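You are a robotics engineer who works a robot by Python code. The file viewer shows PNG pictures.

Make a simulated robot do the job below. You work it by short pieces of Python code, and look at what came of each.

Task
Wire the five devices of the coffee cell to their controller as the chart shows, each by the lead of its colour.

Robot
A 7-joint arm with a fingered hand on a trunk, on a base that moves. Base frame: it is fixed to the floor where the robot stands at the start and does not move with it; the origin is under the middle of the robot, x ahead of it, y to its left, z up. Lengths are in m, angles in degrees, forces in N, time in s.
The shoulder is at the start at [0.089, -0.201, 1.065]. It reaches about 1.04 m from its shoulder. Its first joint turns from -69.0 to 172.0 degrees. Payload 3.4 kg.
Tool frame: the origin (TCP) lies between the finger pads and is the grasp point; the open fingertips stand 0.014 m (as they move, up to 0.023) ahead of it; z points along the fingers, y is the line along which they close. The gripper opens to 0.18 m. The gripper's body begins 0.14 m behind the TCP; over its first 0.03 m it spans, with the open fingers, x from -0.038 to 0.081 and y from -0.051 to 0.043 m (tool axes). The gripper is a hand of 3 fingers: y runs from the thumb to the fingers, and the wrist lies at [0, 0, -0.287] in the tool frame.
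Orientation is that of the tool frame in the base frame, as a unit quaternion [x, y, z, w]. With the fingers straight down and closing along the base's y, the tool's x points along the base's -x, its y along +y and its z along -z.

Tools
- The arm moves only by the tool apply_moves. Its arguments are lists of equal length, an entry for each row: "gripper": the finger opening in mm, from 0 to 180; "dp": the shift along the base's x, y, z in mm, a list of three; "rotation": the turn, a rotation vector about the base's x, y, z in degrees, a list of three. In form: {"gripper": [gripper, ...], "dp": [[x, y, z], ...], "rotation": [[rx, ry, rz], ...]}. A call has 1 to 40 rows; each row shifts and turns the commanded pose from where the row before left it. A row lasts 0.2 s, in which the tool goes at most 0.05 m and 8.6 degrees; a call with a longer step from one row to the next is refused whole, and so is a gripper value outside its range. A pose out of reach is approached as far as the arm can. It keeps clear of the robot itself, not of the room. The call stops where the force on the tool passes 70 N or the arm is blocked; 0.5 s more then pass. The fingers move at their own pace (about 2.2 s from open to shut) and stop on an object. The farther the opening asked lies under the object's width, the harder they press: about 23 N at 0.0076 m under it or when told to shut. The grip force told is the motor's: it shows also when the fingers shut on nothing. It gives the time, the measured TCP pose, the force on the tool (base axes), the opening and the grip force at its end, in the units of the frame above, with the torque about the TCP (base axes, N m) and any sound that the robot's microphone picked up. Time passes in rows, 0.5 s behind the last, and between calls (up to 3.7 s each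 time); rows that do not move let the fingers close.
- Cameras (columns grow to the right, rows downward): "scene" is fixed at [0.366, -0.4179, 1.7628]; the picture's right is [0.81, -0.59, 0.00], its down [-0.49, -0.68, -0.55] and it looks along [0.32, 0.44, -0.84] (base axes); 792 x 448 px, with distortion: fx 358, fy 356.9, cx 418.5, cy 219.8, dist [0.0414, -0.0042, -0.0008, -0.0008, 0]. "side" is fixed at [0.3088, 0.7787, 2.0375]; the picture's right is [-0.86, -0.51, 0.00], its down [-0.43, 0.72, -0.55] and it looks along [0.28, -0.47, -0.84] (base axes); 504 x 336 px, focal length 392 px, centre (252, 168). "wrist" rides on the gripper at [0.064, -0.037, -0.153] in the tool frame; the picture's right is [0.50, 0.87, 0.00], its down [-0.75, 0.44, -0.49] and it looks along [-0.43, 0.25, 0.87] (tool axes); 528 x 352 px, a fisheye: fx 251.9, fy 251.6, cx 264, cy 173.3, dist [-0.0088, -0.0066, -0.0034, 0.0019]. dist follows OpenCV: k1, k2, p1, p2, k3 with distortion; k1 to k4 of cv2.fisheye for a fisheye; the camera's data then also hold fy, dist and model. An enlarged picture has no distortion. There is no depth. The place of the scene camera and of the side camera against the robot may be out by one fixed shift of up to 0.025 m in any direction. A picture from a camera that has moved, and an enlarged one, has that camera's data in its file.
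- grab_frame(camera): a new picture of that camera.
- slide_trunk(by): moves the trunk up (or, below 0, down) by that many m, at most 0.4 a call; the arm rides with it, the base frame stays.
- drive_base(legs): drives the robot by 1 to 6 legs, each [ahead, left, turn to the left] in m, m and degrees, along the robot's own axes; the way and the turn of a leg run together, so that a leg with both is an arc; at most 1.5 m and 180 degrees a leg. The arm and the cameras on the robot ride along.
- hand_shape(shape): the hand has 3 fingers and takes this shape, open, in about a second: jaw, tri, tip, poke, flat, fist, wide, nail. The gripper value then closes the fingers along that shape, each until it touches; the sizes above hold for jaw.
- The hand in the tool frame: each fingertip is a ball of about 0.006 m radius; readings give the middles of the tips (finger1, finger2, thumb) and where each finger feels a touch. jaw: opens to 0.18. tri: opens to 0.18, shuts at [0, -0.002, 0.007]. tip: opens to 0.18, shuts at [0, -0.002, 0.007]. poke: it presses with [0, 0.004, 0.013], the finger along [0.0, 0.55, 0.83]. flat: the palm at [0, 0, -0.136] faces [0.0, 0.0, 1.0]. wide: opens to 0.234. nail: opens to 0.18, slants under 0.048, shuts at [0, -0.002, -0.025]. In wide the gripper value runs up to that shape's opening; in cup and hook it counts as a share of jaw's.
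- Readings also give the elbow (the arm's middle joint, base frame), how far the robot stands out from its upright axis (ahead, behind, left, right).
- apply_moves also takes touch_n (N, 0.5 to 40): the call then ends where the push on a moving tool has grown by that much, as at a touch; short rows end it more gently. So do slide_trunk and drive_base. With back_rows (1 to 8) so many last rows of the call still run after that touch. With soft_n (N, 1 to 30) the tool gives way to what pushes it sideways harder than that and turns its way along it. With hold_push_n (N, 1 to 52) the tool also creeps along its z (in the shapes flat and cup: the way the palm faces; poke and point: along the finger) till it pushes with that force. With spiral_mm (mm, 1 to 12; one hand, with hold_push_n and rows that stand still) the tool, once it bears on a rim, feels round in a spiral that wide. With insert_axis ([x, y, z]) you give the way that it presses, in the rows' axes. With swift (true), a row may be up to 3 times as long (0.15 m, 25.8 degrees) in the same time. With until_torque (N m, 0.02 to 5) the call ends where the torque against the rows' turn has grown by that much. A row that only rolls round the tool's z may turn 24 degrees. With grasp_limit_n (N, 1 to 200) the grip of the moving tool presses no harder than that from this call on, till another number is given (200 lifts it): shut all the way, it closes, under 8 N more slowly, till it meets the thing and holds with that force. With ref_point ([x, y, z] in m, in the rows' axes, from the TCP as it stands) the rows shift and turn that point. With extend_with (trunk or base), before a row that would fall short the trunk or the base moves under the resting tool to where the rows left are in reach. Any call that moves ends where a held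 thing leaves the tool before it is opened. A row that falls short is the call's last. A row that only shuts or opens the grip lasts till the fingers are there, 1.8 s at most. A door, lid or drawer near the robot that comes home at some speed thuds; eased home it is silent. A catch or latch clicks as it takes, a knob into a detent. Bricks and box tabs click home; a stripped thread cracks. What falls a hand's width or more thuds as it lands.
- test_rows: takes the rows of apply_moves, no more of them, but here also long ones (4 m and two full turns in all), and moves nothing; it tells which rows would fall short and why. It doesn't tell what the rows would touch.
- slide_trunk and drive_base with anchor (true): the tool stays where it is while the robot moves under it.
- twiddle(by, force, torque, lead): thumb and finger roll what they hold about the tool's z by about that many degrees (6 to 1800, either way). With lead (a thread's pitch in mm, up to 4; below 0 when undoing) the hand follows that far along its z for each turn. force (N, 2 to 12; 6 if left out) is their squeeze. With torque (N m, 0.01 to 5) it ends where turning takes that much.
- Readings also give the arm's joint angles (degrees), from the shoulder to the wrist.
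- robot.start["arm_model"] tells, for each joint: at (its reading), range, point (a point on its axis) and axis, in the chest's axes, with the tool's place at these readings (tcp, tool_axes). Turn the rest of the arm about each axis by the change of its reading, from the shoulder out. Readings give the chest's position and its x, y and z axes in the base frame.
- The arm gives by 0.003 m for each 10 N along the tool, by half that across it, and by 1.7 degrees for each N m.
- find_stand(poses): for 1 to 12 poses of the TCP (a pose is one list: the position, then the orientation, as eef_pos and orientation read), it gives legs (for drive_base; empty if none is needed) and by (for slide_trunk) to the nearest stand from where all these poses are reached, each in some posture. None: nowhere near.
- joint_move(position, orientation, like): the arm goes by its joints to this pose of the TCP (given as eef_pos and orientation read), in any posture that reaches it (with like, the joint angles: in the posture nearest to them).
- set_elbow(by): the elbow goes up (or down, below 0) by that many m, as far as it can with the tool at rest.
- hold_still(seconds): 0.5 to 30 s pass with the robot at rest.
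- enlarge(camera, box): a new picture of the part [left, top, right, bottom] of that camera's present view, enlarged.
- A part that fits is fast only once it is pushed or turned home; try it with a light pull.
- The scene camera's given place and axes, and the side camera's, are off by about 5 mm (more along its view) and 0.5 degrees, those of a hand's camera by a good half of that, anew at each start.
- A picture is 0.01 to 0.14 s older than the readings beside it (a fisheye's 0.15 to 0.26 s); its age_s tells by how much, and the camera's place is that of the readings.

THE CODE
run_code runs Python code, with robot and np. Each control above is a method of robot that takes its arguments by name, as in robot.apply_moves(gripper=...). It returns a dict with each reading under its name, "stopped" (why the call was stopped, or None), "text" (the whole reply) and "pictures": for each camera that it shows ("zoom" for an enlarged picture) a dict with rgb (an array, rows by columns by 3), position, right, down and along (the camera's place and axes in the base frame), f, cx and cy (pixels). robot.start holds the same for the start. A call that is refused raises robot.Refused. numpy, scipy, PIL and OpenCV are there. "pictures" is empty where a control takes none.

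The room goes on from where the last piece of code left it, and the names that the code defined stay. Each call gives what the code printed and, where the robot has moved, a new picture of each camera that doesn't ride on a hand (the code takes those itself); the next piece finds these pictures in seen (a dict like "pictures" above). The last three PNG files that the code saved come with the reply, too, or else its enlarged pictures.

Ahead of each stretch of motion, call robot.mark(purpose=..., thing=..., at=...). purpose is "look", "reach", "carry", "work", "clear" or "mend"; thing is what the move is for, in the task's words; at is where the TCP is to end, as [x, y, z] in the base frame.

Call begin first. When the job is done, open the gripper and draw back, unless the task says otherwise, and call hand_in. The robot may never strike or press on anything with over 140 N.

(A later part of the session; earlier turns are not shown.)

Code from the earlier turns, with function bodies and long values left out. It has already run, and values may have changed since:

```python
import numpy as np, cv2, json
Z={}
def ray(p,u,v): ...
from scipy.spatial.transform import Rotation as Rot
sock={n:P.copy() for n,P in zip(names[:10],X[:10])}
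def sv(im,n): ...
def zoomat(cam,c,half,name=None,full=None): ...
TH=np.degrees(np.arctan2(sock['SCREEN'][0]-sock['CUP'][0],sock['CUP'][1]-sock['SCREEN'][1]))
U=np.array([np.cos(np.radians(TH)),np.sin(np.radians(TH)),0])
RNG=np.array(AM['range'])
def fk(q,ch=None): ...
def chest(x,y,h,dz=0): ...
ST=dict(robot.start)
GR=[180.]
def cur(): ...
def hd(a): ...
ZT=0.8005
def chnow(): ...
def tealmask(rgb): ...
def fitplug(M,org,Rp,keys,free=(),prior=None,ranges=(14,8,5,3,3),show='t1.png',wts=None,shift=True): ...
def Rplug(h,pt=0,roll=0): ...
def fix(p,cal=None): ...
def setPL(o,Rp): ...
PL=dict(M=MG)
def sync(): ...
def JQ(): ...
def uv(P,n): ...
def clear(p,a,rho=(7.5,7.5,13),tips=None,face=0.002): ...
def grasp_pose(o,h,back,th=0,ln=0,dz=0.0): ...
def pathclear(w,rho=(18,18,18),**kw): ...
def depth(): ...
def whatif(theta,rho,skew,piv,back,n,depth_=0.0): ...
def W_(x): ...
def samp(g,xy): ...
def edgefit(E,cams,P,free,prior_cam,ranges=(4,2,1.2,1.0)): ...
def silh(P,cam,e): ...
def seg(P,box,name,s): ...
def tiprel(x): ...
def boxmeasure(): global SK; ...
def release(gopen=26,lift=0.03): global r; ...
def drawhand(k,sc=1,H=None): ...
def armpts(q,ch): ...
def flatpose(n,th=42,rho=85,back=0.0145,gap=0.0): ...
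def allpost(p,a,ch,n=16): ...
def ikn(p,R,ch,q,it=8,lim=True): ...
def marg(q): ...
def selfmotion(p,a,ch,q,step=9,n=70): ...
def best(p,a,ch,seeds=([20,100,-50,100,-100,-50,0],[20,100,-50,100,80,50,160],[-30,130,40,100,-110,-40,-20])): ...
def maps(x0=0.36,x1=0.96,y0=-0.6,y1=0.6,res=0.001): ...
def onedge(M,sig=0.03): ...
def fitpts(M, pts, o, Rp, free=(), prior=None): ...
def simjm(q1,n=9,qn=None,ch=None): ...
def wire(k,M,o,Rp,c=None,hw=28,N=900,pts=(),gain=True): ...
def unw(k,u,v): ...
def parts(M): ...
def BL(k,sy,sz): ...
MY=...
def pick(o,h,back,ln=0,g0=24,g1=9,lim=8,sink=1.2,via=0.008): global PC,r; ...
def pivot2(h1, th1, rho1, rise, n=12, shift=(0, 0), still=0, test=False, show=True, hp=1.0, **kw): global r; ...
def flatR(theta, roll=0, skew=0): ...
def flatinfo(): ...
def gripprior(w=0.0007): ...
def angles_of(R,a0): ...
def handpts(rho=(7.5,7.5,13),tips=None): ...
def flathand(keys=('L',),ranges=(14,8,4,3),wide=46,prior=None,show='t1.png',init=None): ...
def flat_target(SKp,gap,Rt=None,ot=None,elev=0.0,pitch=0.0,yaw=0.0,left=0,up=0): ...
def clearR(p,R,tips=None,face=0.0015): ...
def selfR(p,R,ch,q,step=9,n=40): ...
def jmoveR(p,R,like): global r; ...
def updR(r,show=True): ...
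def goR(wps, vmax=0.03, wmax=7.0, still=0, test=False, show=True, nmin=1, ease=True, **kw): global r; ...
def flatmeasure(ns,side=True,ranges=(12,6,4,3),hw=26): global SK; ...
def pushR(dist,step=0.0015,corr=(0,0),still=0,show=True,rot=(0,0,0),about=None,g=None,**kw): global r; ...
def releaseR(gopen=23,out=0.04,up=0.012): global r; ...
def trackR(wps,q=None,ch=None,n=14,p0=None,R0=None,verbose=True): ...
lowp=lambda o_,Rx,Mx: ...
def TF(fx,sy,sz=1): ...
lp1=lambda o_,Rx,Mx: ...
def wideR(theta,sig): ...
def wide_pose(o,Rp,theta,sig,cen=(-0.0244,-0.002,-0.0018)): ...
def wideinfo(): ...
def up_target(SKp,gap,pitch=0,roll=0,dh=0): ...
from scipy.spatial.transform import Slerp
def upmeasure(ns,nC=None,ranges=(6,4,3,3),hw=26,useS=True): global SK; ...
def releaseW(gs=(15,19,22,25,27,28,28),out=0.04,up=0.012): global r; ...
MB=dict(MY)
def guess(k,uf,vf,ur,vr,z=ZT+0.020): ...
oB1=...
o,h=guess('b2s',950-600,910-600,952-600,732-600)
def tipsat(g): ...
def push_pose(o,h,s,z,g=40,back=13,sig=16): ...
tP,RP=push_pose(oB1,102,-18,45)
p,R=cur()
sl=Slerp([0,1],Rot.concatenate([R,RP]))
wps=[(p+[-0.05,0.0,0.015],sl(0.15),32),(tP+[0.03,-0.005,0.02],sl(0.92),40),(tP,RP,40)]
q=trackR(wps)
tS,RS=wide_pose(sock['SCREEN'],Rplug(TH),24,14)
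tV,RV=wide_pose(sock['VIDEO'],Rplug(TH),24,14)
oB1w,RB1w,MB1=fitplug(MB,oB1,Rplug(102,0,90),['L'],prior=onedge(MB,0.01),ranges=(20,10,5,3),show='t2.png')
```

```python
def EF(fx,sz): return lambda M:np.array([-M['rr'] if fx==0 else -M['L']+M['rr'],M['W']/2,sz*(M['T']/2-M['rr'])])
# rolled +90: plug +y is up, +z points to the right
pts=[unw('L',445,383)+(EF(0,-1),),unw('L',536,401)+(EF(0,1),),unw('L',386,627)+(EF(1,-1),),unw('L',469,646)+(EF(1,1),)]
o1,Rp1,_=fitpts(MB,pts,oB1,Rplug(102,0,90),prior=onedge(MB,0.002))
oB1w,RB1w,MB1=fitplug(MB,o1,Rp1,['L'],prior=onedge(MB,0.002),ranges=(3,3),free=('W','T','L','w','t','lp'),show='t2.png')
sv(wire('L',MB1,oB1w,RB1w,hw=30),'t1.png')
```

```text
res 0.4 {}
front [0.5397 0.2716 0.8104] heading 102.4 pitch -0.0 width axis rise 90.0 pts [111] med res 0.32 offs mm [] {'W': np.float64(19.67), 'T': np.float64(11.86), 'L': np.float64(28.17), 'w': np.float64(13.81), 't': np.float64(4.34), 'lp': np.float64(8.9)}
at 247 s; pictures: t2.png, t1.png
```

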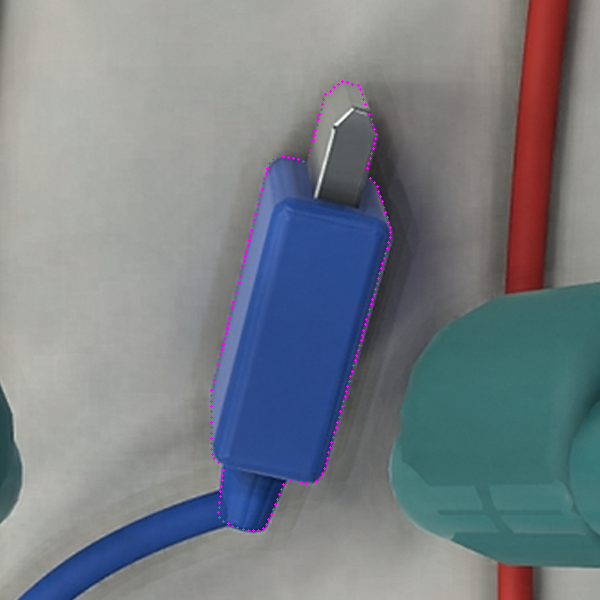

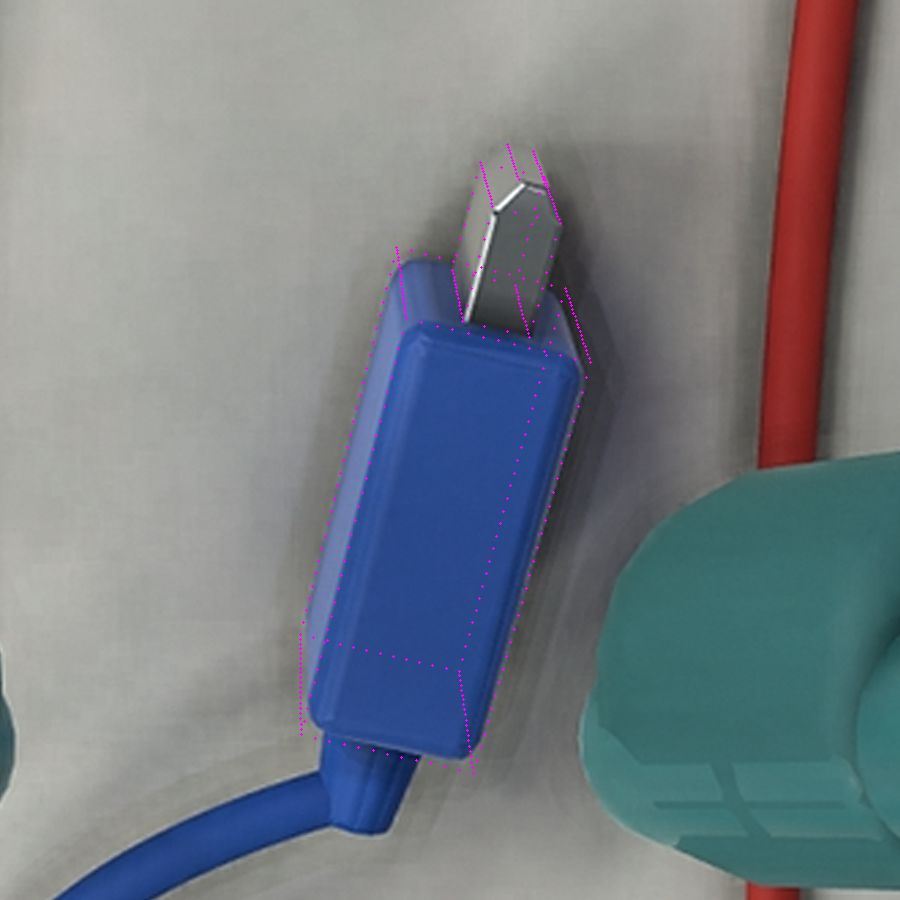

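```python
MB.update(W=19.9,T=12.0,L=28.1,w=13.8,t=4.35,lp=8.85); hB=102.4
def pp(s,z,back=15.5): return push_pose(oB1w,hB,s,z,g=38.5,back=back)[0]
RP=push_pose(oB1w,hB,0,0)[1]
robot.mark(purpose='work',thing='tip the blue plug flat for its socket',at=[float(x) for x in pp(10,20)])
goR([(pp(-18,25),RP,None),(pp(-15,20),RP,None)],vmax=0.009,show=False,ease=False)
goR([(pp(-4,20.5),RP,None),(pp(3,20.5),RP,None),(pp(10,20),RP,None)],vmax=0.004,still=2,ease=False)
sync(); c=oB1w-0.014*hd(hB)+0.014*hd(hB+90); Z['L']=zoomat('wrist',c,60); Z['LS']=zoomat('side',c,14); Z['LC']=zoomat('scene',c,14)
sv(np.hstack([wire(k,None,c,RP,c=c,hw=42,N=620) for k in ('L','LS','LC')]),'t1.png')
```

```text
B over bench 0.317 A 0.317
stopped: None
clock: 250.0
eef_pos: [0.5204, 0.2321, 0.8268]
ft_force: [-0.1, -0.6, 0.2]
mean force: [-0.27, -0.27, 0.39]
moment: [-0.01, -0.03, -0.02]
opening: 0.0382
grasp_force: 0.0
fingertips: [[0.0228, 0.0131, 0.008], [-0.0219, 0.0135, 0.0086], [-0.0001, -0.026, 0.0067]]
joint angles: [-47.7, 132.6, 5.1, 127.2, -98.3, 34.1, -77.3]
elbow: [0.5779, 0.0517, 1.4155]
robot x, y, heading: [0.0967, 0.2989, 35.8]
B over bench 0.317 A 0.316
sync: moved [-0.6 -0.3 -1. ] deg 0.26
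at 250 s; pictures: scene, side, t1.png
```

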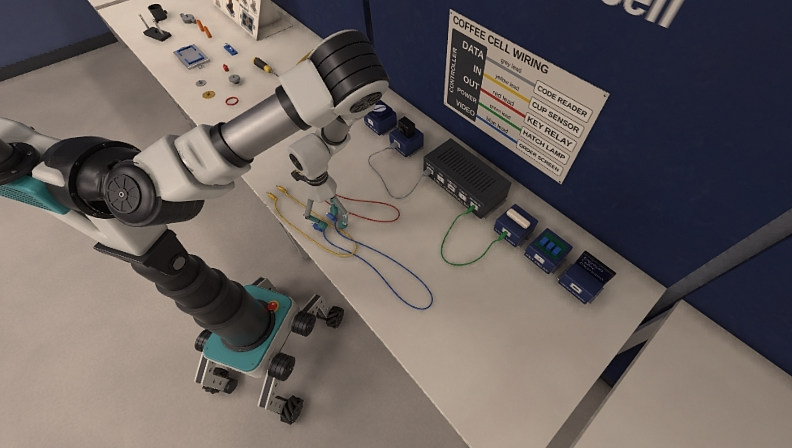

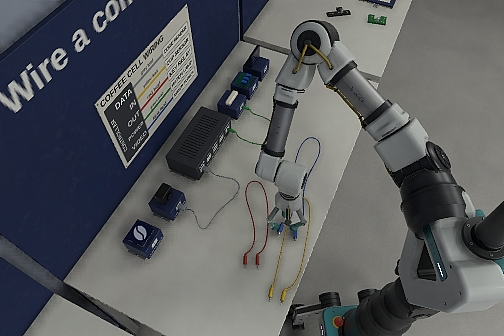

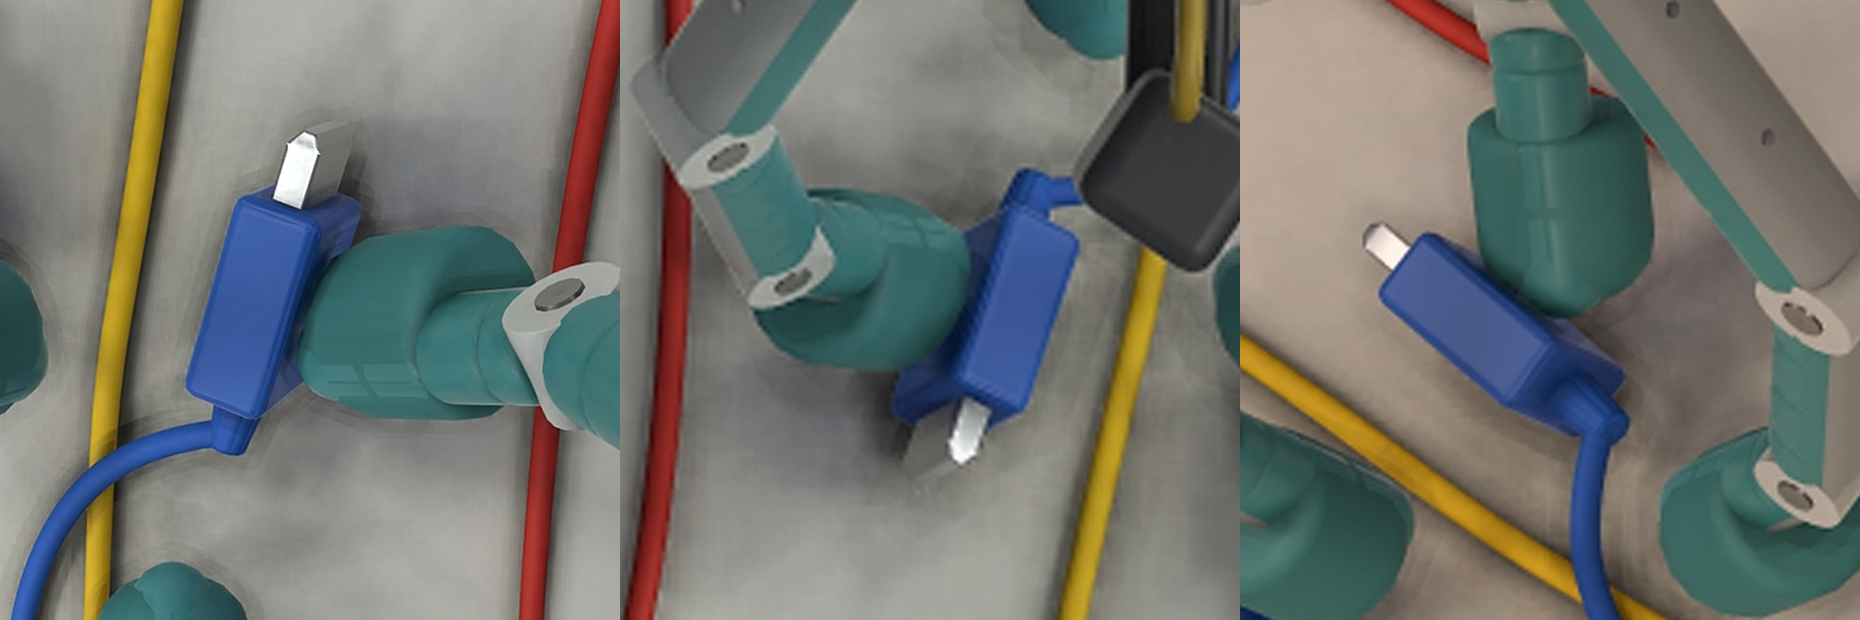

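```python
o1,Rp1,_=fitplug(MB,oB1w+0.015*hd(hB+90)+[0,0,0.002],Rplug(hB,0,52),['L','LS','LC'],ranges=(20,12,6,3,3),show='t2.png')
print(Rp1.as_euler('ZYX',degrees=True), ((o1-oB1w)@hd(hB+90))*1000)
print([ (j['range']) for j in robot.start['arm_model']['joints']] if 'joints' in robot.start['arm_model'] else robot.start['arm_model'])
```

```text
front [0.5244 0.2704 0.8172] heading 102.8 pitch 1.0 width axis rise 53.9 pts [22, 32, 22] med res 0.41 offs mm [[2.2, -0.4], [-0.1, 2.7]] {}
[102.8356  -0.9621  53.8689] 15.156663058022394
{'at': [16.89, 134.56, 16.75, 111.18, -41.77, 89.62, 116.6], 'range': [[-66.0, 170.0], [-23.0, 147.0], [-147.0, 147.0], [2.0, 144.0], [-164.0, 164.0], [-115.0, 115.0], [-172.0, 172.0]], 'point': [[0.0167, -0.121, 0.0006], [0.0166, -0.1959, 0.001], [-0.0073, -0.2777, 0.0788], [-0.0354, -0.4622, 0.2757], [0.0675, -0.4304, 0.3242], [0.2495, -0.2633, 0.3651], [0.2624, -0.2637, 0.3117]], 'axis': [[-0.0011, -1.0, 0.0047], [-0.956, -0.0003, -0.2933], [-0.2066, -0.7091, 0.6742], [-0.4749, 0.6751, 0.5646], [0.8723, 0.446, 0.2004], [-0.4318, 0.895, -0.1123], [0.2352, -0.0085, -0.9719]], 'slides': [False, False, False, False, False, False, False], 'tcp': [0.317, -0.2657, 0.086], 'tool_axes': [[-0.9719, 0.0019, -0.2352], [0.0039, 1.0, -0.0079], [0.2352, -0.0085, -0.9719]]}
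at 250 s; pictures: t2.png
```

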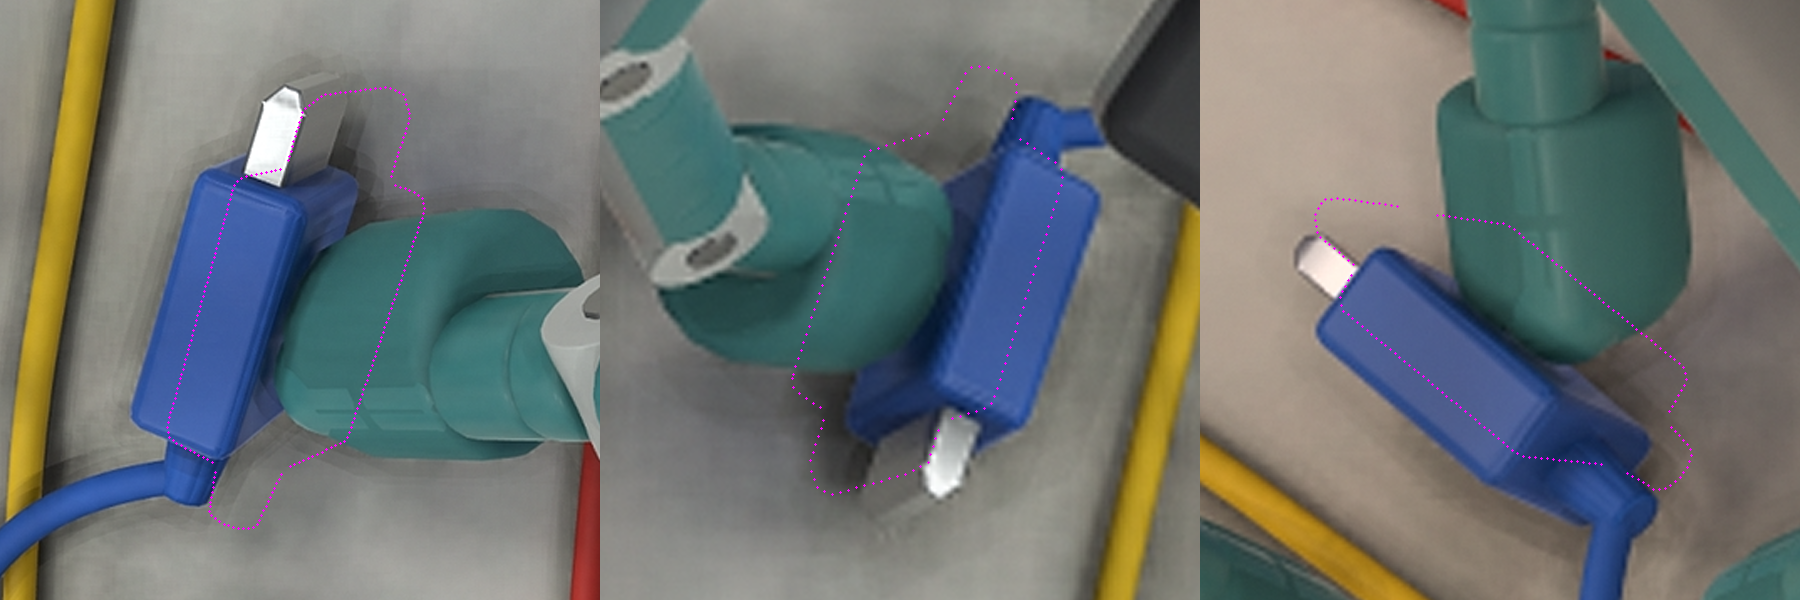

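```python
for k in ('L','LS','LC'): wire(k,None,c,RP,c=c,hw=42,N=620)
pts=[unw('L',247,205)+(EF(0,-1),),unw('L',308,228)+(EF(0,1),),unw('L',197,383)+(EF(1,-1),),unw('L',252,404)+(EF(1,1),),
     unw('L',305,133)+(lambda M:np.array([M['lp'],M['w']/2-M['cw'],-0.8]),),unw('L',347,124)+(lambda M:np.array([M['lp'],-M['w']/2+M['cw'],0.8]),)]
low=lambda o_,Rx,Mx:[(min((o_+Rx.apply(P))[:,2].min() for P in parts(Mx))-ZT)/0.0004]
o1,Rp1,_=fitpts(MB,pts,o1,Rplug(hB,0,70),prior=low)
o1,Rp1,_=fitplug(MB,o1,Rp1,['L','LS','LC'],ranges=(4,3,3),prior=low,show='t2.png')
print(Rp1.as_euler('ZYX',degrees=True), ((o1-oB1w)@hd(hB+90))*1000)
p,R=cur(); print('finger1 in plug frame',Rp1.inv().apply(p+R.apply(ST['fingertips'][0])-o1)*1000, 'height',(p+R.apply(ST['fingertips'][0]))[2]-ZT)
```

```text
res 1.6 {}
front [0.5205 0.2683 0.8119] heading 101.5 pitch 1.0 width axis rise 66.5 pts [98, 27, 56] med res 0.55 offs mm [[-0.1, -0.0], [-0.9, 0.2]] {}
[101.5184  -1.0168  66.4778] 19.41808207414627
finger1 in plug frame [-16.9386   1.4528  12.1711] height 0.017281120400100103
at 250 s; pictures: t2.png
```

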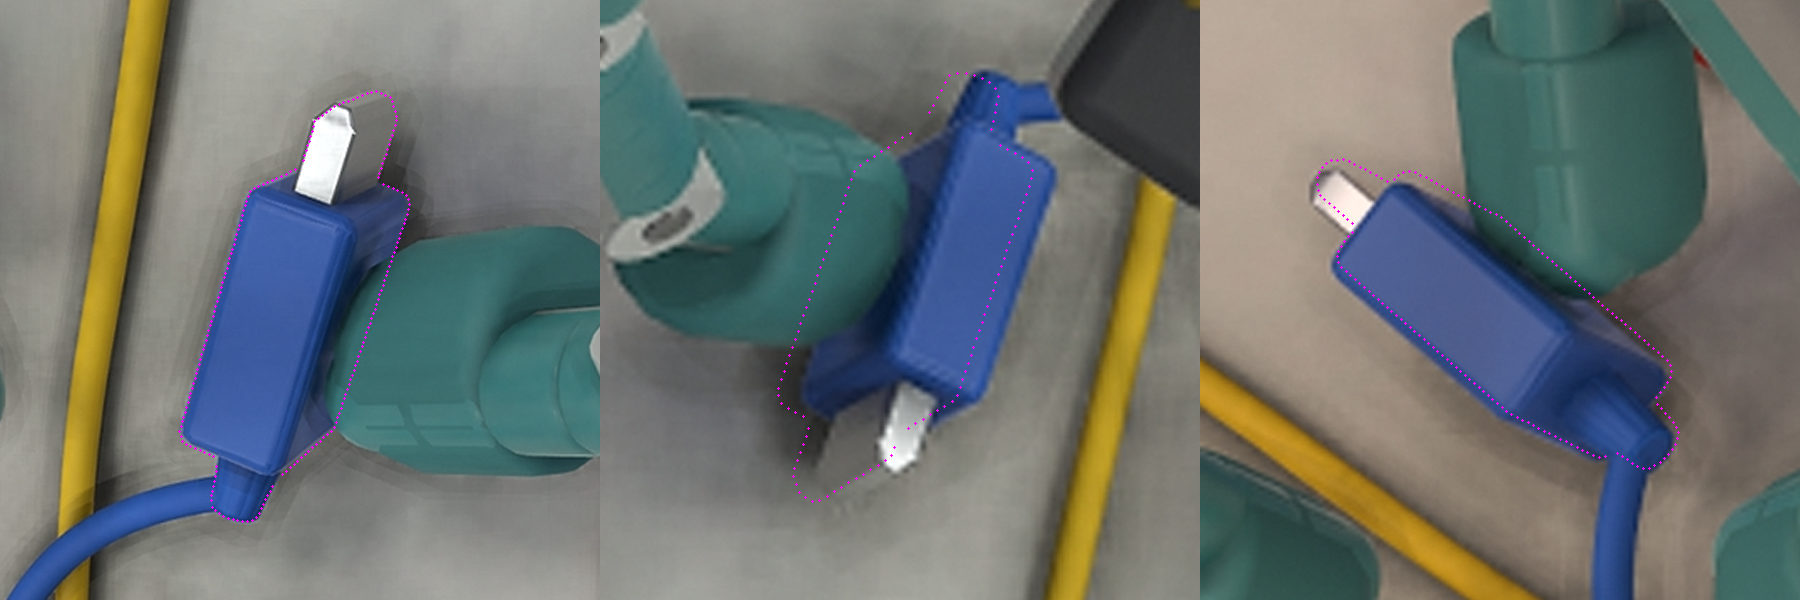

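```python
PL['M']=MB
def sidegrip(theta,back=18.5,hz=2.5):
    Rt=flatR(theta); return Rt,np.array([0,-0.0052,0.007])-Rt.apply([-back/1000,hz/1000,0])
Rt_,ot_=sidegrip(38); print(Rt_.as_matrix().round(2),ot_)
qs=np.array([6,69,-37,89,-141,-26,25.])
def best(p,R,ch):
    S=[s for s in selfR(p,R,ch,qs,step=12,n=16) if s[3]>0.062 and s[2]>0.98]
    return max(S,key=lambda s:min(s[1],30)+100*min(s[3],0.09)) if S else None
for n in ('SCREEN','VIDEO'):
    t_,R_=flat_target(sock[n],-0.0088,Rt_,ot_,elev=3,pitch=-2); print(n,t_,clearR(t_,R_,tips=np.array([[7,4,7],[-7,4,7],[0,-13,7]])/1000))
    for h in (35,15,0):
        for dy in (0.25,0.15,0.05,-0.05):
            y=sock[n][1]+dy; x=0.425-0.11*y-0.21
            b=best(t_,R_,chest(x,y,h,0.2)); print(' ',h,round(x,2),round(y,2),None if b is None else (b[0].round(0),round(b[1]),round(b[2],2),round(b[3],3)))
```

```text
[[ 0.79  0.62 -0.  ]
 [ 0.    0.    1.  ]
 [ 0.62 -0.79  0.  ]] [ 0.013  -0.0052  0.0204]
SCREEN [ 0.9137 -0.374   0.8368] {'SCREEN': (6.1, 0), 'table': 3.1, 'palm': 0.1, 'wrist': 4.8}
  35 0.23 -0.11 (array([-15.,  34.,  51.,  74., 131., -75.,  83.]), 33, np.float64(0.99), np.float64(0.12))
  35 0.24 -0.21 (array([ -24.,   79.,  -20.,   74., -134.,  -66.,   25.]), 30, np.float64(1.18), np.float64(0.083))
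  35 0.25 -0.31 (array([  -7.,   79.,  -35.,   84., -127.,  -55.,   14.]), 37, np.float64(1.17), np.float64(0.071))
  35 0.26 -0.41 (array([  -0.,   71.,  -34.,   92., -128.,  -41.,    7.]), 36, np.float64(1.12), np.float64(0.062))
  15 0.23 -0.11 (array([  73.,   68., -118.,   56., -134.,  -73.,   36.]), 29, np.float64(1.17), np.float64(0.093))
  15 0.24 -0.21 (array([  75.,   67., -117.,   71., -130.,  -60.,   26.]), 30, np.float64(1.17), np.float64(0.083))
  15 0.25 -0.31 (array([  5.,  43.,  -5.,  98., 134., -34.,  85.]), 30, np.float64(0.98), np.float64(0.12))
  15 0.26 -0.41 (array([  55.,   58.,  -86.,   86., -129.,  -35.,   10.]), 35, np.float64(1.09), np.float64(0.066))
  0 0.23 -0.11 (array([ 29.,  40., -10.,  69., 131., -64.,  84.]), 33, np.float64(0.99), np.float64(0.12))
  0 0.24 -0.21 (array([ 26.,  40., -20.,  83., 133., -48.,  85.]), 31, np.float64(0.98), np.float64(0.12))
  0 0.25 -0.31 (array([  79.,   45., -115.,   74., -130.,  -46.,   22.]), 32, np.float64(1.13), np.float64(0.079))
  0 0.26 -0.41 (array([  69.,   40.,  -98.,   78., -134.,  -32.,   17.]), 30, np.float64(1.08), np.float64(0.074))
VIDEO [0.8627 0.093  0.8368] {'CTRL': (5.8, 0), 'table': 3.1, 'palm': 0.1, 'wrist': 4.8}
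  35 0.18 0.35 (array([-15.,  34.,  51.,  74., 131., -75.,  83.]), 33, np.float64(0.99), np.float64(0.12))
  35 0.19 0.25 (array([ -24.,   79.,  -20.,   73., -134.,  -66.,   25.]), 30, np.float64(1.18), np.float64(0.083))
  35 0.2 0.15 (array([  -7.,   79.,  -35.,   84., -127.,  -55.,   14.]), 37, np.float64(1.17), np.float64(0.071))
  35 0.21 0.05 (array([  -0.,   71.,  -34.,   92., -128.,  -41.,    7.]), 36, np.float64(1.12), np.float64(0.062))
  15 0.18 0.35 (array([  73.,   68., -118.,   56., -134.,  -73.,   36.]), 29, np.float64(1.17), np.float64(0.093))
  15 0.19 0.25 (array([  75.,   67., -117.,   71., -130.,  -60.,   26.]), 30, np.float64(1.17), np.float64(0.083))
  15 0.2 0.15 (array([  5.,  43.,  -5.,  98., 134., -34.,  85.]), 30, np.float64(0.98), np.float64(0.12))
  15 0.21 0.05 (array([  55.,   58.,  -86.,   86., -129.,  -35.,   10.]), 35, np.float64(1.09), np.float64(0.066))
  0 0.18 0.35 (array([ 29.,  40., -10.,  68., 131., -64.,  84.]), 33, np.float64(0.99), np.float64(0.12))
  0 0.19 0.25 (array([ 26.,  40., -20.,  83., 133., -48.,  85.]), 31, np.float64(0.98), np.float64(0.12))
  0 0.2 0.15 (array([  79.,   45., -115.,   74., -130.,  -46.,   22.]), 32, np.float64(1.13), np.float64(0.079))
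  0 0.21 0.05 (array([  69.,   40.,  -98.,   78., -134.,  -32.,   17.]), 30, np.float64(1.08), np.float64(0.074))
at 250 s; pictures: none, as the robot has not moved
```

```python
def edge_pose(o,h,theta,back=14.5,zt=12.5,yc=-4.8):
    R=Rplug(h,0,90)*flatR(theta).inv(); P=np.array(o,float)-back/1000*hd(h); P[2]=ZT+zt/1000; return P-R.apply([0,yc/1000,0.007]),R
oS=o1-0.0045*hd(hB+90); tE,RE=edge_pose(oS,102,14,zt=33); p,R=cur()
robot.mark(purpose='reach',thing='blue lead plug',at=[float(x) for x in edge_pose(oS,102,14)[0]])
goR([(p-0.009*hd(hB+90)+[0,0,0.002],R,None),(p-0.013*hd(hB+90)+[0,0,0.013],Slerp([0,1],Rot.concatenate([R,RE]))(0.3),36),(tE,RE,26)],vmax=0.006,wmax=5,still=2)
sync(); c=oS-0.012*hd(hB); Z['L']=zoomat('wrist',c,55); sv(wire('L',MB,np.r_[oS[:2],ZT+0.01],Rplug(102,0,90),hw=36),'t1.png')
```

```text
stopped: None
clock: 253.0
eef_pos: [0.532, 0.2552, 0.8416]
ft_force: [0.3, -0.4, 0.2]
mean force: [-0.11, 0.36, -0.26]
moment: [-0.01, 0.03, 0.0]
opening: 0.0248
grasp_force: 0.1
fingertips: [[0.0164, 0.0106, 0.0066], [-0.0166, 0.0098, 0.0073], [0.0, -0.0181, 0.0085]]
joint angles: [-36.2, 119.0, -5.5, 125.3, -88.2, 26.8, -116.4]
elbow: [0.5454, -0.043, 1.3922]
robot x, y, heading: [0.0967, 0.2989, 35.8]
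B over bench 0.316 A 0.322
sync: moved [ 0.3 -0.6 -0.4] deg 0.16
at 253 s; pictures: scene, side, t1.png
```

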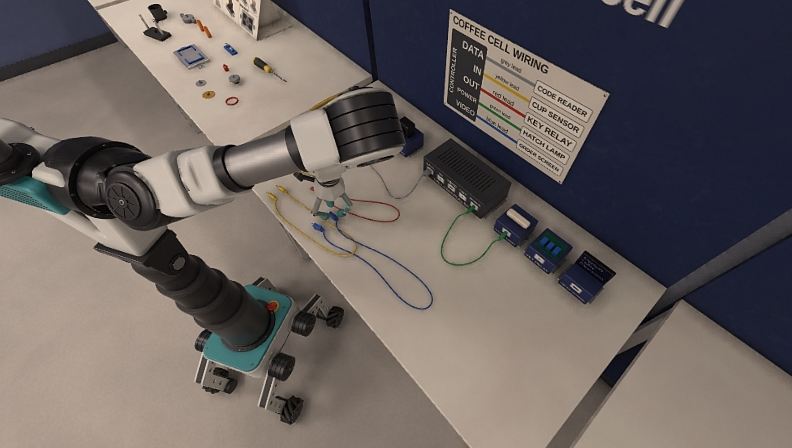

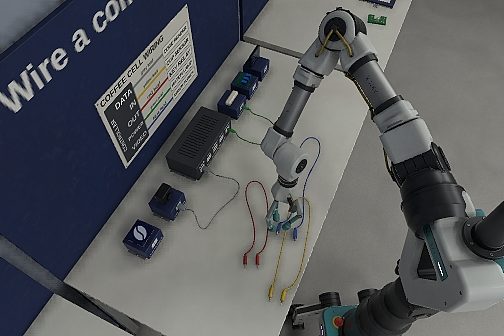

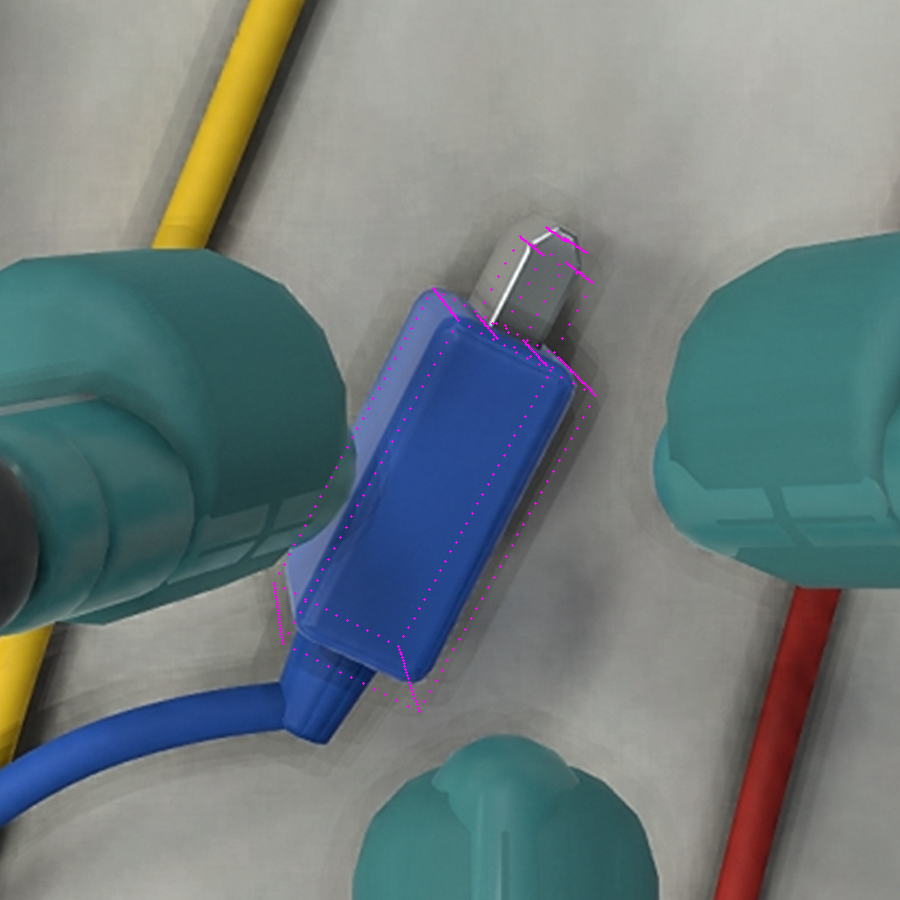

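```python
pts=[unw('L',463,333)+(EF(0,-1),),unw('L',556,381)+(EF(0,1),),unw('L',316,617)+(EF(1,-1),),unw('L',404,662)+(EF(1,1),)]
o1,Rp1,_=fitpts(MB,pts,np.r_[oS[:2],ZT+0.01],Rplug(102,0,90),prior=onedge(MB,0.002))
oS,RS_,_=fitplug(MB,o1,Rp1,['L'],prior=onedge(MB,0.002),ranges=(3,3),show='t2.png'); hB=RS_.as_euler('ZYX',degrees=True)[0]
tE,RE=edge_pose(oS,hB,14,zt=12.8,yc=-4.3); print(tE-cur()[0],hB)
goR([(tE+[0,0,0.012],RE,26),(tE,RE,26)],vmax=0.006,show=False)
r=robot.apply_moves(gripper=[20,15,10,9,9,9],dp=[[0,0,0]]*6,rotation=[[0,0,0]]*6,grasp_limit_n=8); GR[0]=9; updR(r)
sync(); setPL(oS,RS_); o,Rp=flathand(ranges=(6,4,3,3),prior=lambda o_,Rx,Mx:[(min((o_+Rx.apply(P))[:,2].min() for P in parts(Mx))-ZT)/0.001])
```

```text
res 1.3 {}
front [0.5242 0.2695 0.8075] heading 103.9 pitch -0.0 width axis rise 90.0 pts [104] med res 0.30 offs mm [] {}
[-0.0001  0.0002 -0.0211] 103.9026589251549
B over bench 0.292 A 0.300
stopped: None
clock: 256.3
eef_pos: [0.5331, 0.2554, 0.8205]
ft_force: [-0.5, -1.1, 0.1]
mean force: [-0.06, -0.08, -0.07]
moment: [0.03, -0.01, 0.01]
opening: 0.0162
grasp_force: 8.3
fingertips: [[0.0061, 0.0061, 0.0044], [-0.0057, 0.0057, 0.0049], [0.0003, -0.0137, 0.0055]]
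touch: [[0.0049, 0.0031, 0.0048], [-0.004, 0.0033, 0.0074], [0.0003, -0.0099, 0.0066]]
joint angles: [-41.6, 119.0, -3.1, 123.0, -87.4, 24.8, -119.7]
elbow: [0.5562, -0.0344, 1.3786]
robot x, y, heading: [0.0967, 0.2989, 35.8]
B over bench 0.292 A 0.300
sync: moved [-1.   0.1  0.2] deg 0.28
tool: front [11.781  -4.2767 16.6724] theta 14.3 skew -0.1 | tips behind front [ 8.6 19.9 13.9] tips above axis [10.5  7.1  8. ]
sync: moved [0. 0. 0.] deg 0.00
front [0.5235 0.2699 0.812 ] heading 105.6 pitch 1.2 width axis rise 84.4 pts [58] med res 0.22 offs mm [] {}
tool: front [13.3498 -4.8461 12.4122] theta 13.1 skew -1.8 | tips behind front [ 9.2 20.6 14. ] tips above axis [6.2 3.  3.8]
theta 13.1 skew -1.8 roll 5.4 | hand elevation with the plug flat 5.6
tips in plug frame (ahead,width,thick) [[-9.2, 7.1, 10.0], [-20.6, 3.9, 9.6], [-14.0, 2.9, -9.6]]
at 256 s; pictures: scene, side, t2.png, t1.png
```

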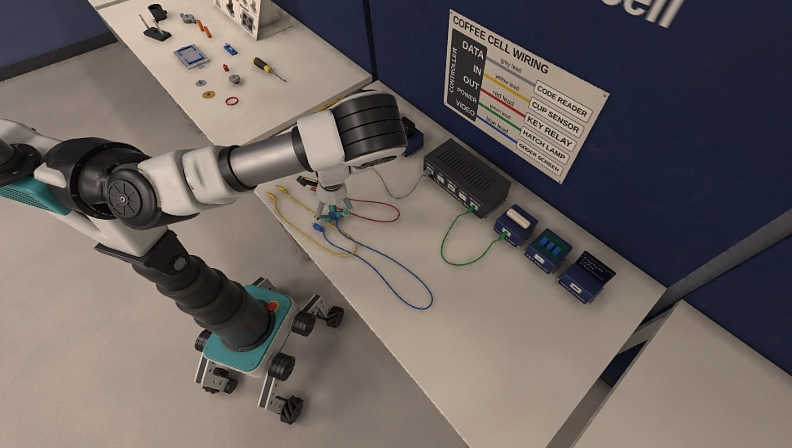

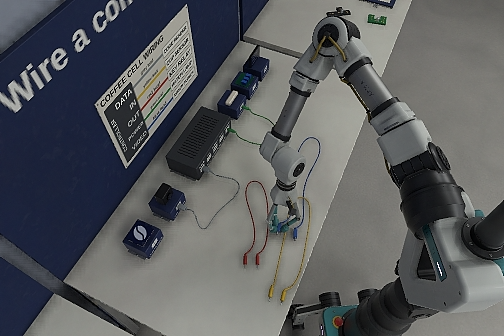

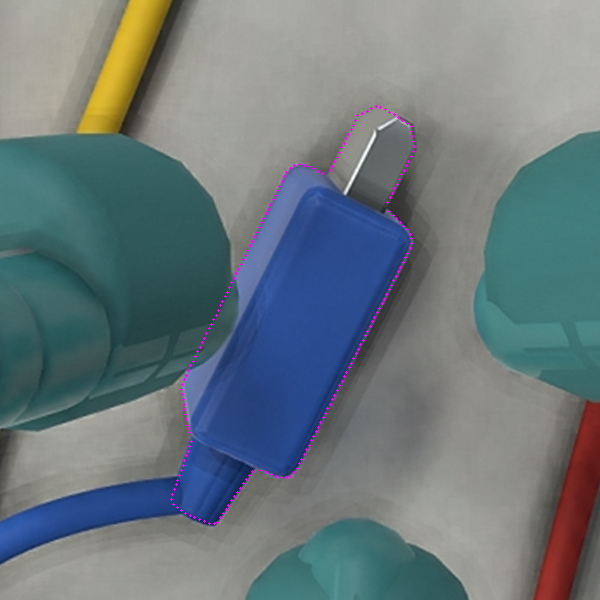

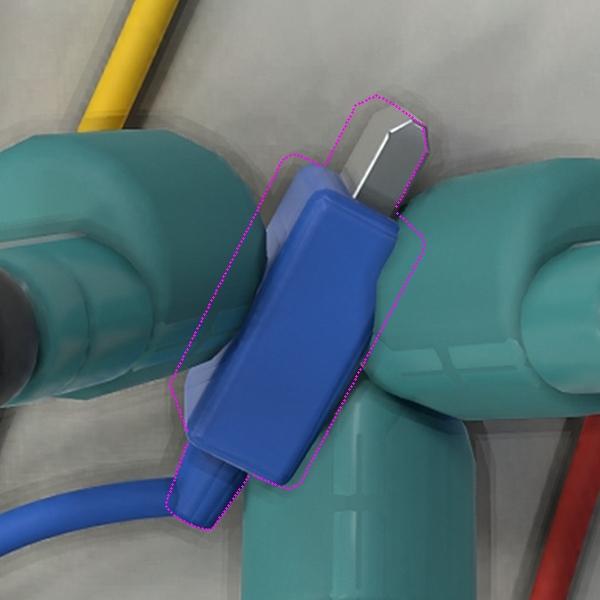

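```python
def enh(k,col='blue'):
    q=dict(Z[k]); im=q['rgb'].astype(np.float32); s=im.sum(2)+20
    c={'blue':(im[...,2]-np.maximum(im[...,0],im[...,1]))/s/0.12,'red':(im[...,0]-np.maximum(im[...,1],im[...,2]))/s/0.22,'yellow':(np.minimum(im[...,0],im[...,1])-im[...,2])/s/0.22}[col]
    c=np.clip(c,0,1)[...,None]; g=im.mean(2,keepdims=True); out=(g*0.45+70)*(1-c)+c*np.array({'blue':[10,10,200],'red':[220,10,10],'yellow':[230,200,0]}[col])
    tm=tealmask(cv2.GaussianBlur(q['rgb'],(0,0),1)); out[tm]=im[tm]; q['rgb']=np.clip(out,0,255).astype(np.uint8); Z[k+'e']=q; return k+'e'
k=enh('L'); o,Rp,_=fitplug(MB,oS+[0,0,0.001],RS_,[k],ranges=(8,5,3,3),show='t2.png'); setPL(o,Rp); flatinfo()
sv(wire('L',MB,o,Rp,hw=30),'t1.png')
```

```text
front [0.5246 0.2701 0.8115] heading 103.9 pitch 0.6 width axis rise 88.3 pts [74] med res 0.24 offs mm [] {}
tool: front [13.196  -3.7099 12.9135] theta 13.8 skew -0.0 | tips behind front [ 8.9 20.3 14.3] tips above axis [6.6 3.3 4.1]
theta 13.8 skew -0.0 roll -1.8 | hand elevation with the plug flat -1.7
tips in plug frame (ahead,width,thick) [[-8.9, 6.3, 10.0], [-20.3, 3.0, 9.5], [-14.3, 4.4, -9.9]]
at 256 s; pictures: t2.png, t1.png
```

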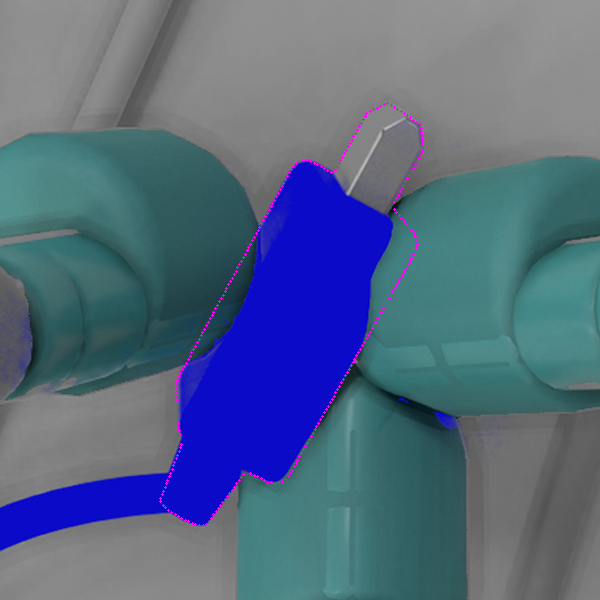

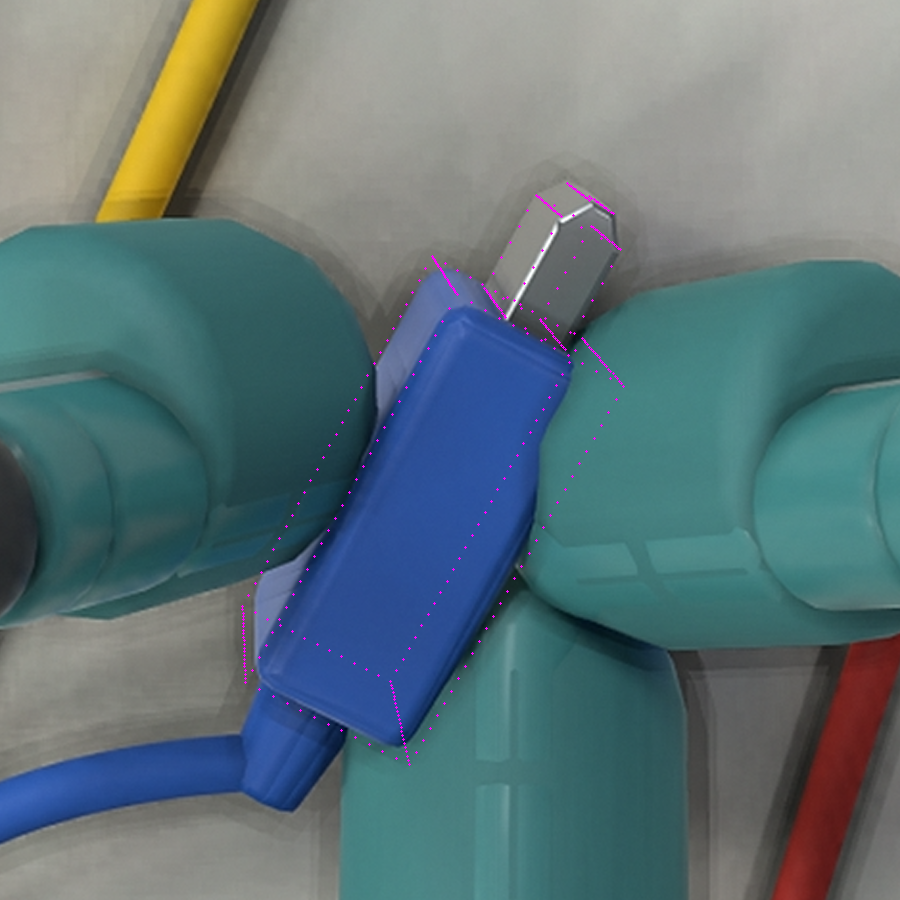

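```python
def tiltabout(Pt,axis,ang,shift,n=8,pre=(0,0,0),still=2,test=False,show=True,**kw):
    global r
    p,R=cur(); T=np.linspace(0,1,n+1); T=0.6*T+0.4*(1-np.cos(np.pi*T))/2; Rs=[Rot.from_rotvec(np.array(axis)*np.radians(ang)*t_)*R for t_ in T]
    dp=[list(map(float,pre))]+[((a.apply(Pt)-b.apply(Pt))*1000+np.array(shift)*(t1-t0)).tolist() for a,b,t0,t1 in zip(Rs[:-1],Rs[1:],T[:-1],T[1:])]+[[0,0,0]]*still
    ro=[[0,0,0]]+[(b*a.inv()).as_rotvec(degrees=True).tolist() for a,b in zip(Rs[:-1],Rs[1:])]+[[0,0,0]]*still
    rows=dict(gripper=[GR[0]]*len(dp),dp=dp,rotation=ro)
    if test: print(robot.test_rows(**rows)['text'].split('\n')[0]); return Rs[-1]
    r=robot.apply_moves(**rows,**kw); updR(r,show)
T_=np.array(ST['fingertips']); Pt=(T_[2]+T_[:2].mean(0))/2; ax=hd(hB-90)
Rf=tiltabout(Pt,ax,31,[0,0,-3],pre=[0,0,-1],test=True); print(Rf.apply([0,0,1]),hd(hB)); p,R=cur(); pf=p+R.apply(Pt)-Rf.apply(Pt)-[0,0,0.004]; print(clearR(pf,Rf)); trackR([(pf,Rf)])
```

```text
every row is in reach
[-0.1732  0.6896 -0.7031] [-0.2403  0.9707  0.    ]
{'table': 0.2, 'palm': 86.0, 'wrist': 111.4}
[  13.   97.  -72.  116.  -14.   23. -220.] margin -48 B 0.180 elbow 1.28 err 0.0000 [ 0.47 -0.16  1.28]
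at 256 s; pictures: scene, side
```

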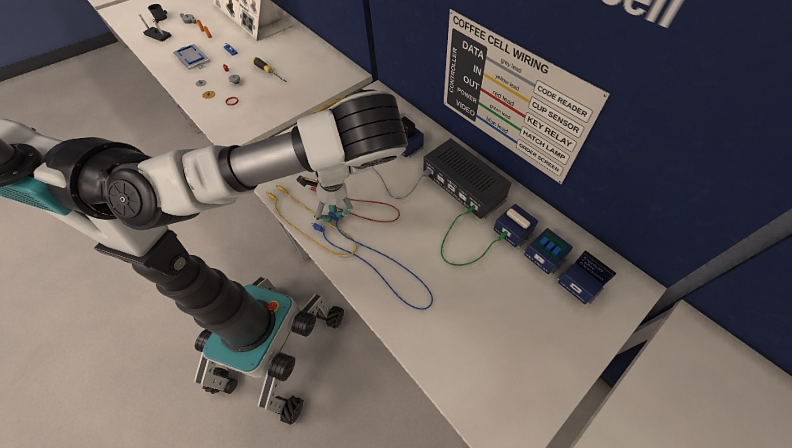

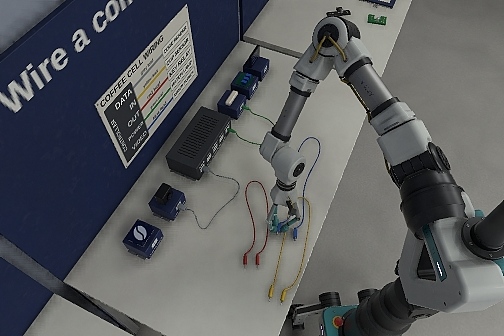

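```python
def ikl(p,R,ch,q,it=8):
    q=np.array(q,float); Rm=R.as_matrix()
    for k in range(it):
        pp,Rt,J,pts=fk(q,ch); e=np.r_[p-pp,0.3*Rot.from_matrix(Rm@Rt.T).as_rotvec()]; J=J.copy(); J[3:]*=0.3
        if np.linalg.norm(e)<1e-4: break
        for _ in range(3):
            dq=J.T@np.linalg.solve(J@J.T+1e-5*np.eye(6),e); bad=((q+np.degrees(dq)<RNG[:,0]+1)&(dq<0))|((q+np.degrees(dq)>RNG[:,1]-1)&(dq>0))
            if not bad.any(): break
            J[:,bad]=0
        dq*=min(1,0.3/max(np.abs(dq).max(),1e-9)); q=q+np.degrees(dq)
    return q,np.linalg.norm(e)
q=JQ(); ch=chnow()
for a in np.linspace(0,31,9)[1:]:
    Ra=Rot.from_rotvec(ax*np.radians(a))*R; q,e=ikl(p+R.apply(Pt)-Ra.apply(Pt),Ra,ch,q); A=armpts(q,ch); print(round(a),q.round(0),round(e,4),A['el'].round(2),A['B'].round(2))
print('self motion now'); 
for s in selfR(p,R,ch,JQ(),step=15,n=8): print(s[0].round(0),round(s[1]),round(s[2],2))
```

```text
4 [ -38.  112.   -7.  121.  -82.   25. -131.] 0.0 [ 0.54 -0.07  1.35] [0.61 0.14 1.08]
8 [ -31.  106.  -14.  120.  -78.   26. -141.] 0.0001 [ 0.52 -0.11  1.33] [0.61 0.11 1.07]
12 [ -21.  102.  -24.  119.  -72.   25. -151.] 0.0 [ 0.5  -0.13  1.32] [0.61 0.09 1.05]
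16 [ -12.  101.  -36.  118.  -62.   23. -164.] 0.0 [ 0.49 -0.14  1.31] [0.6  0.07 1.04]
19 [  24.   96.  -71.  117.  -59.   27. -171.] 0.0 [ 0.46 -0.16  1.28] [0.59 0.05 1.02]
23 [  41.   96.  -87.  117.  -59.   28. -171.] 0.0146 [ 0.46 -0.17  1.27] [0.59 0.05 1.02]
27 [  41.   95.  -87.  117.  -58.   27. -171.] 0.0321 [ 0.46 -0.16  1.27] [0.59 0.05 1.02]
31 [  41.   95.  -87.  117.  -57.   27. -171.] 0.0496 [ 0.46 -0.16  1.27] [0.59 0.06 1.02]
self motion now
[ -42.  110.    3.  122.  -91.   34. -121.] 22 1.34
[ -45.  102.   10.  122.  -94.   42. -122.] 21 1.3
[ -51.   97.   20.  122.  -96.   47. -123.] 15 1.28
[ -61.   95.   30.  122.  -97.   50. -123.] 5 1.26
[ -43.  126.   -8.  122.  -79.   16. -125.] 21 1.4
[ -44.  131.  -11.  123.  -71.   10. -132.] 16 1.42
[ -44.  134.  -14.  124.  -61.    6. -141.] 13 1.42
[ -44.  135.  -17.  125.  -51.    3. -151.] 12 1.43
[ -44.  136.  -19.  126.  -41.    1. -162.] 10 1.43
[-44. 135. -22. 132. -11.  -5. 166.] 6 1.43
at 256 s; pictures: none, as the robot has not moved
```

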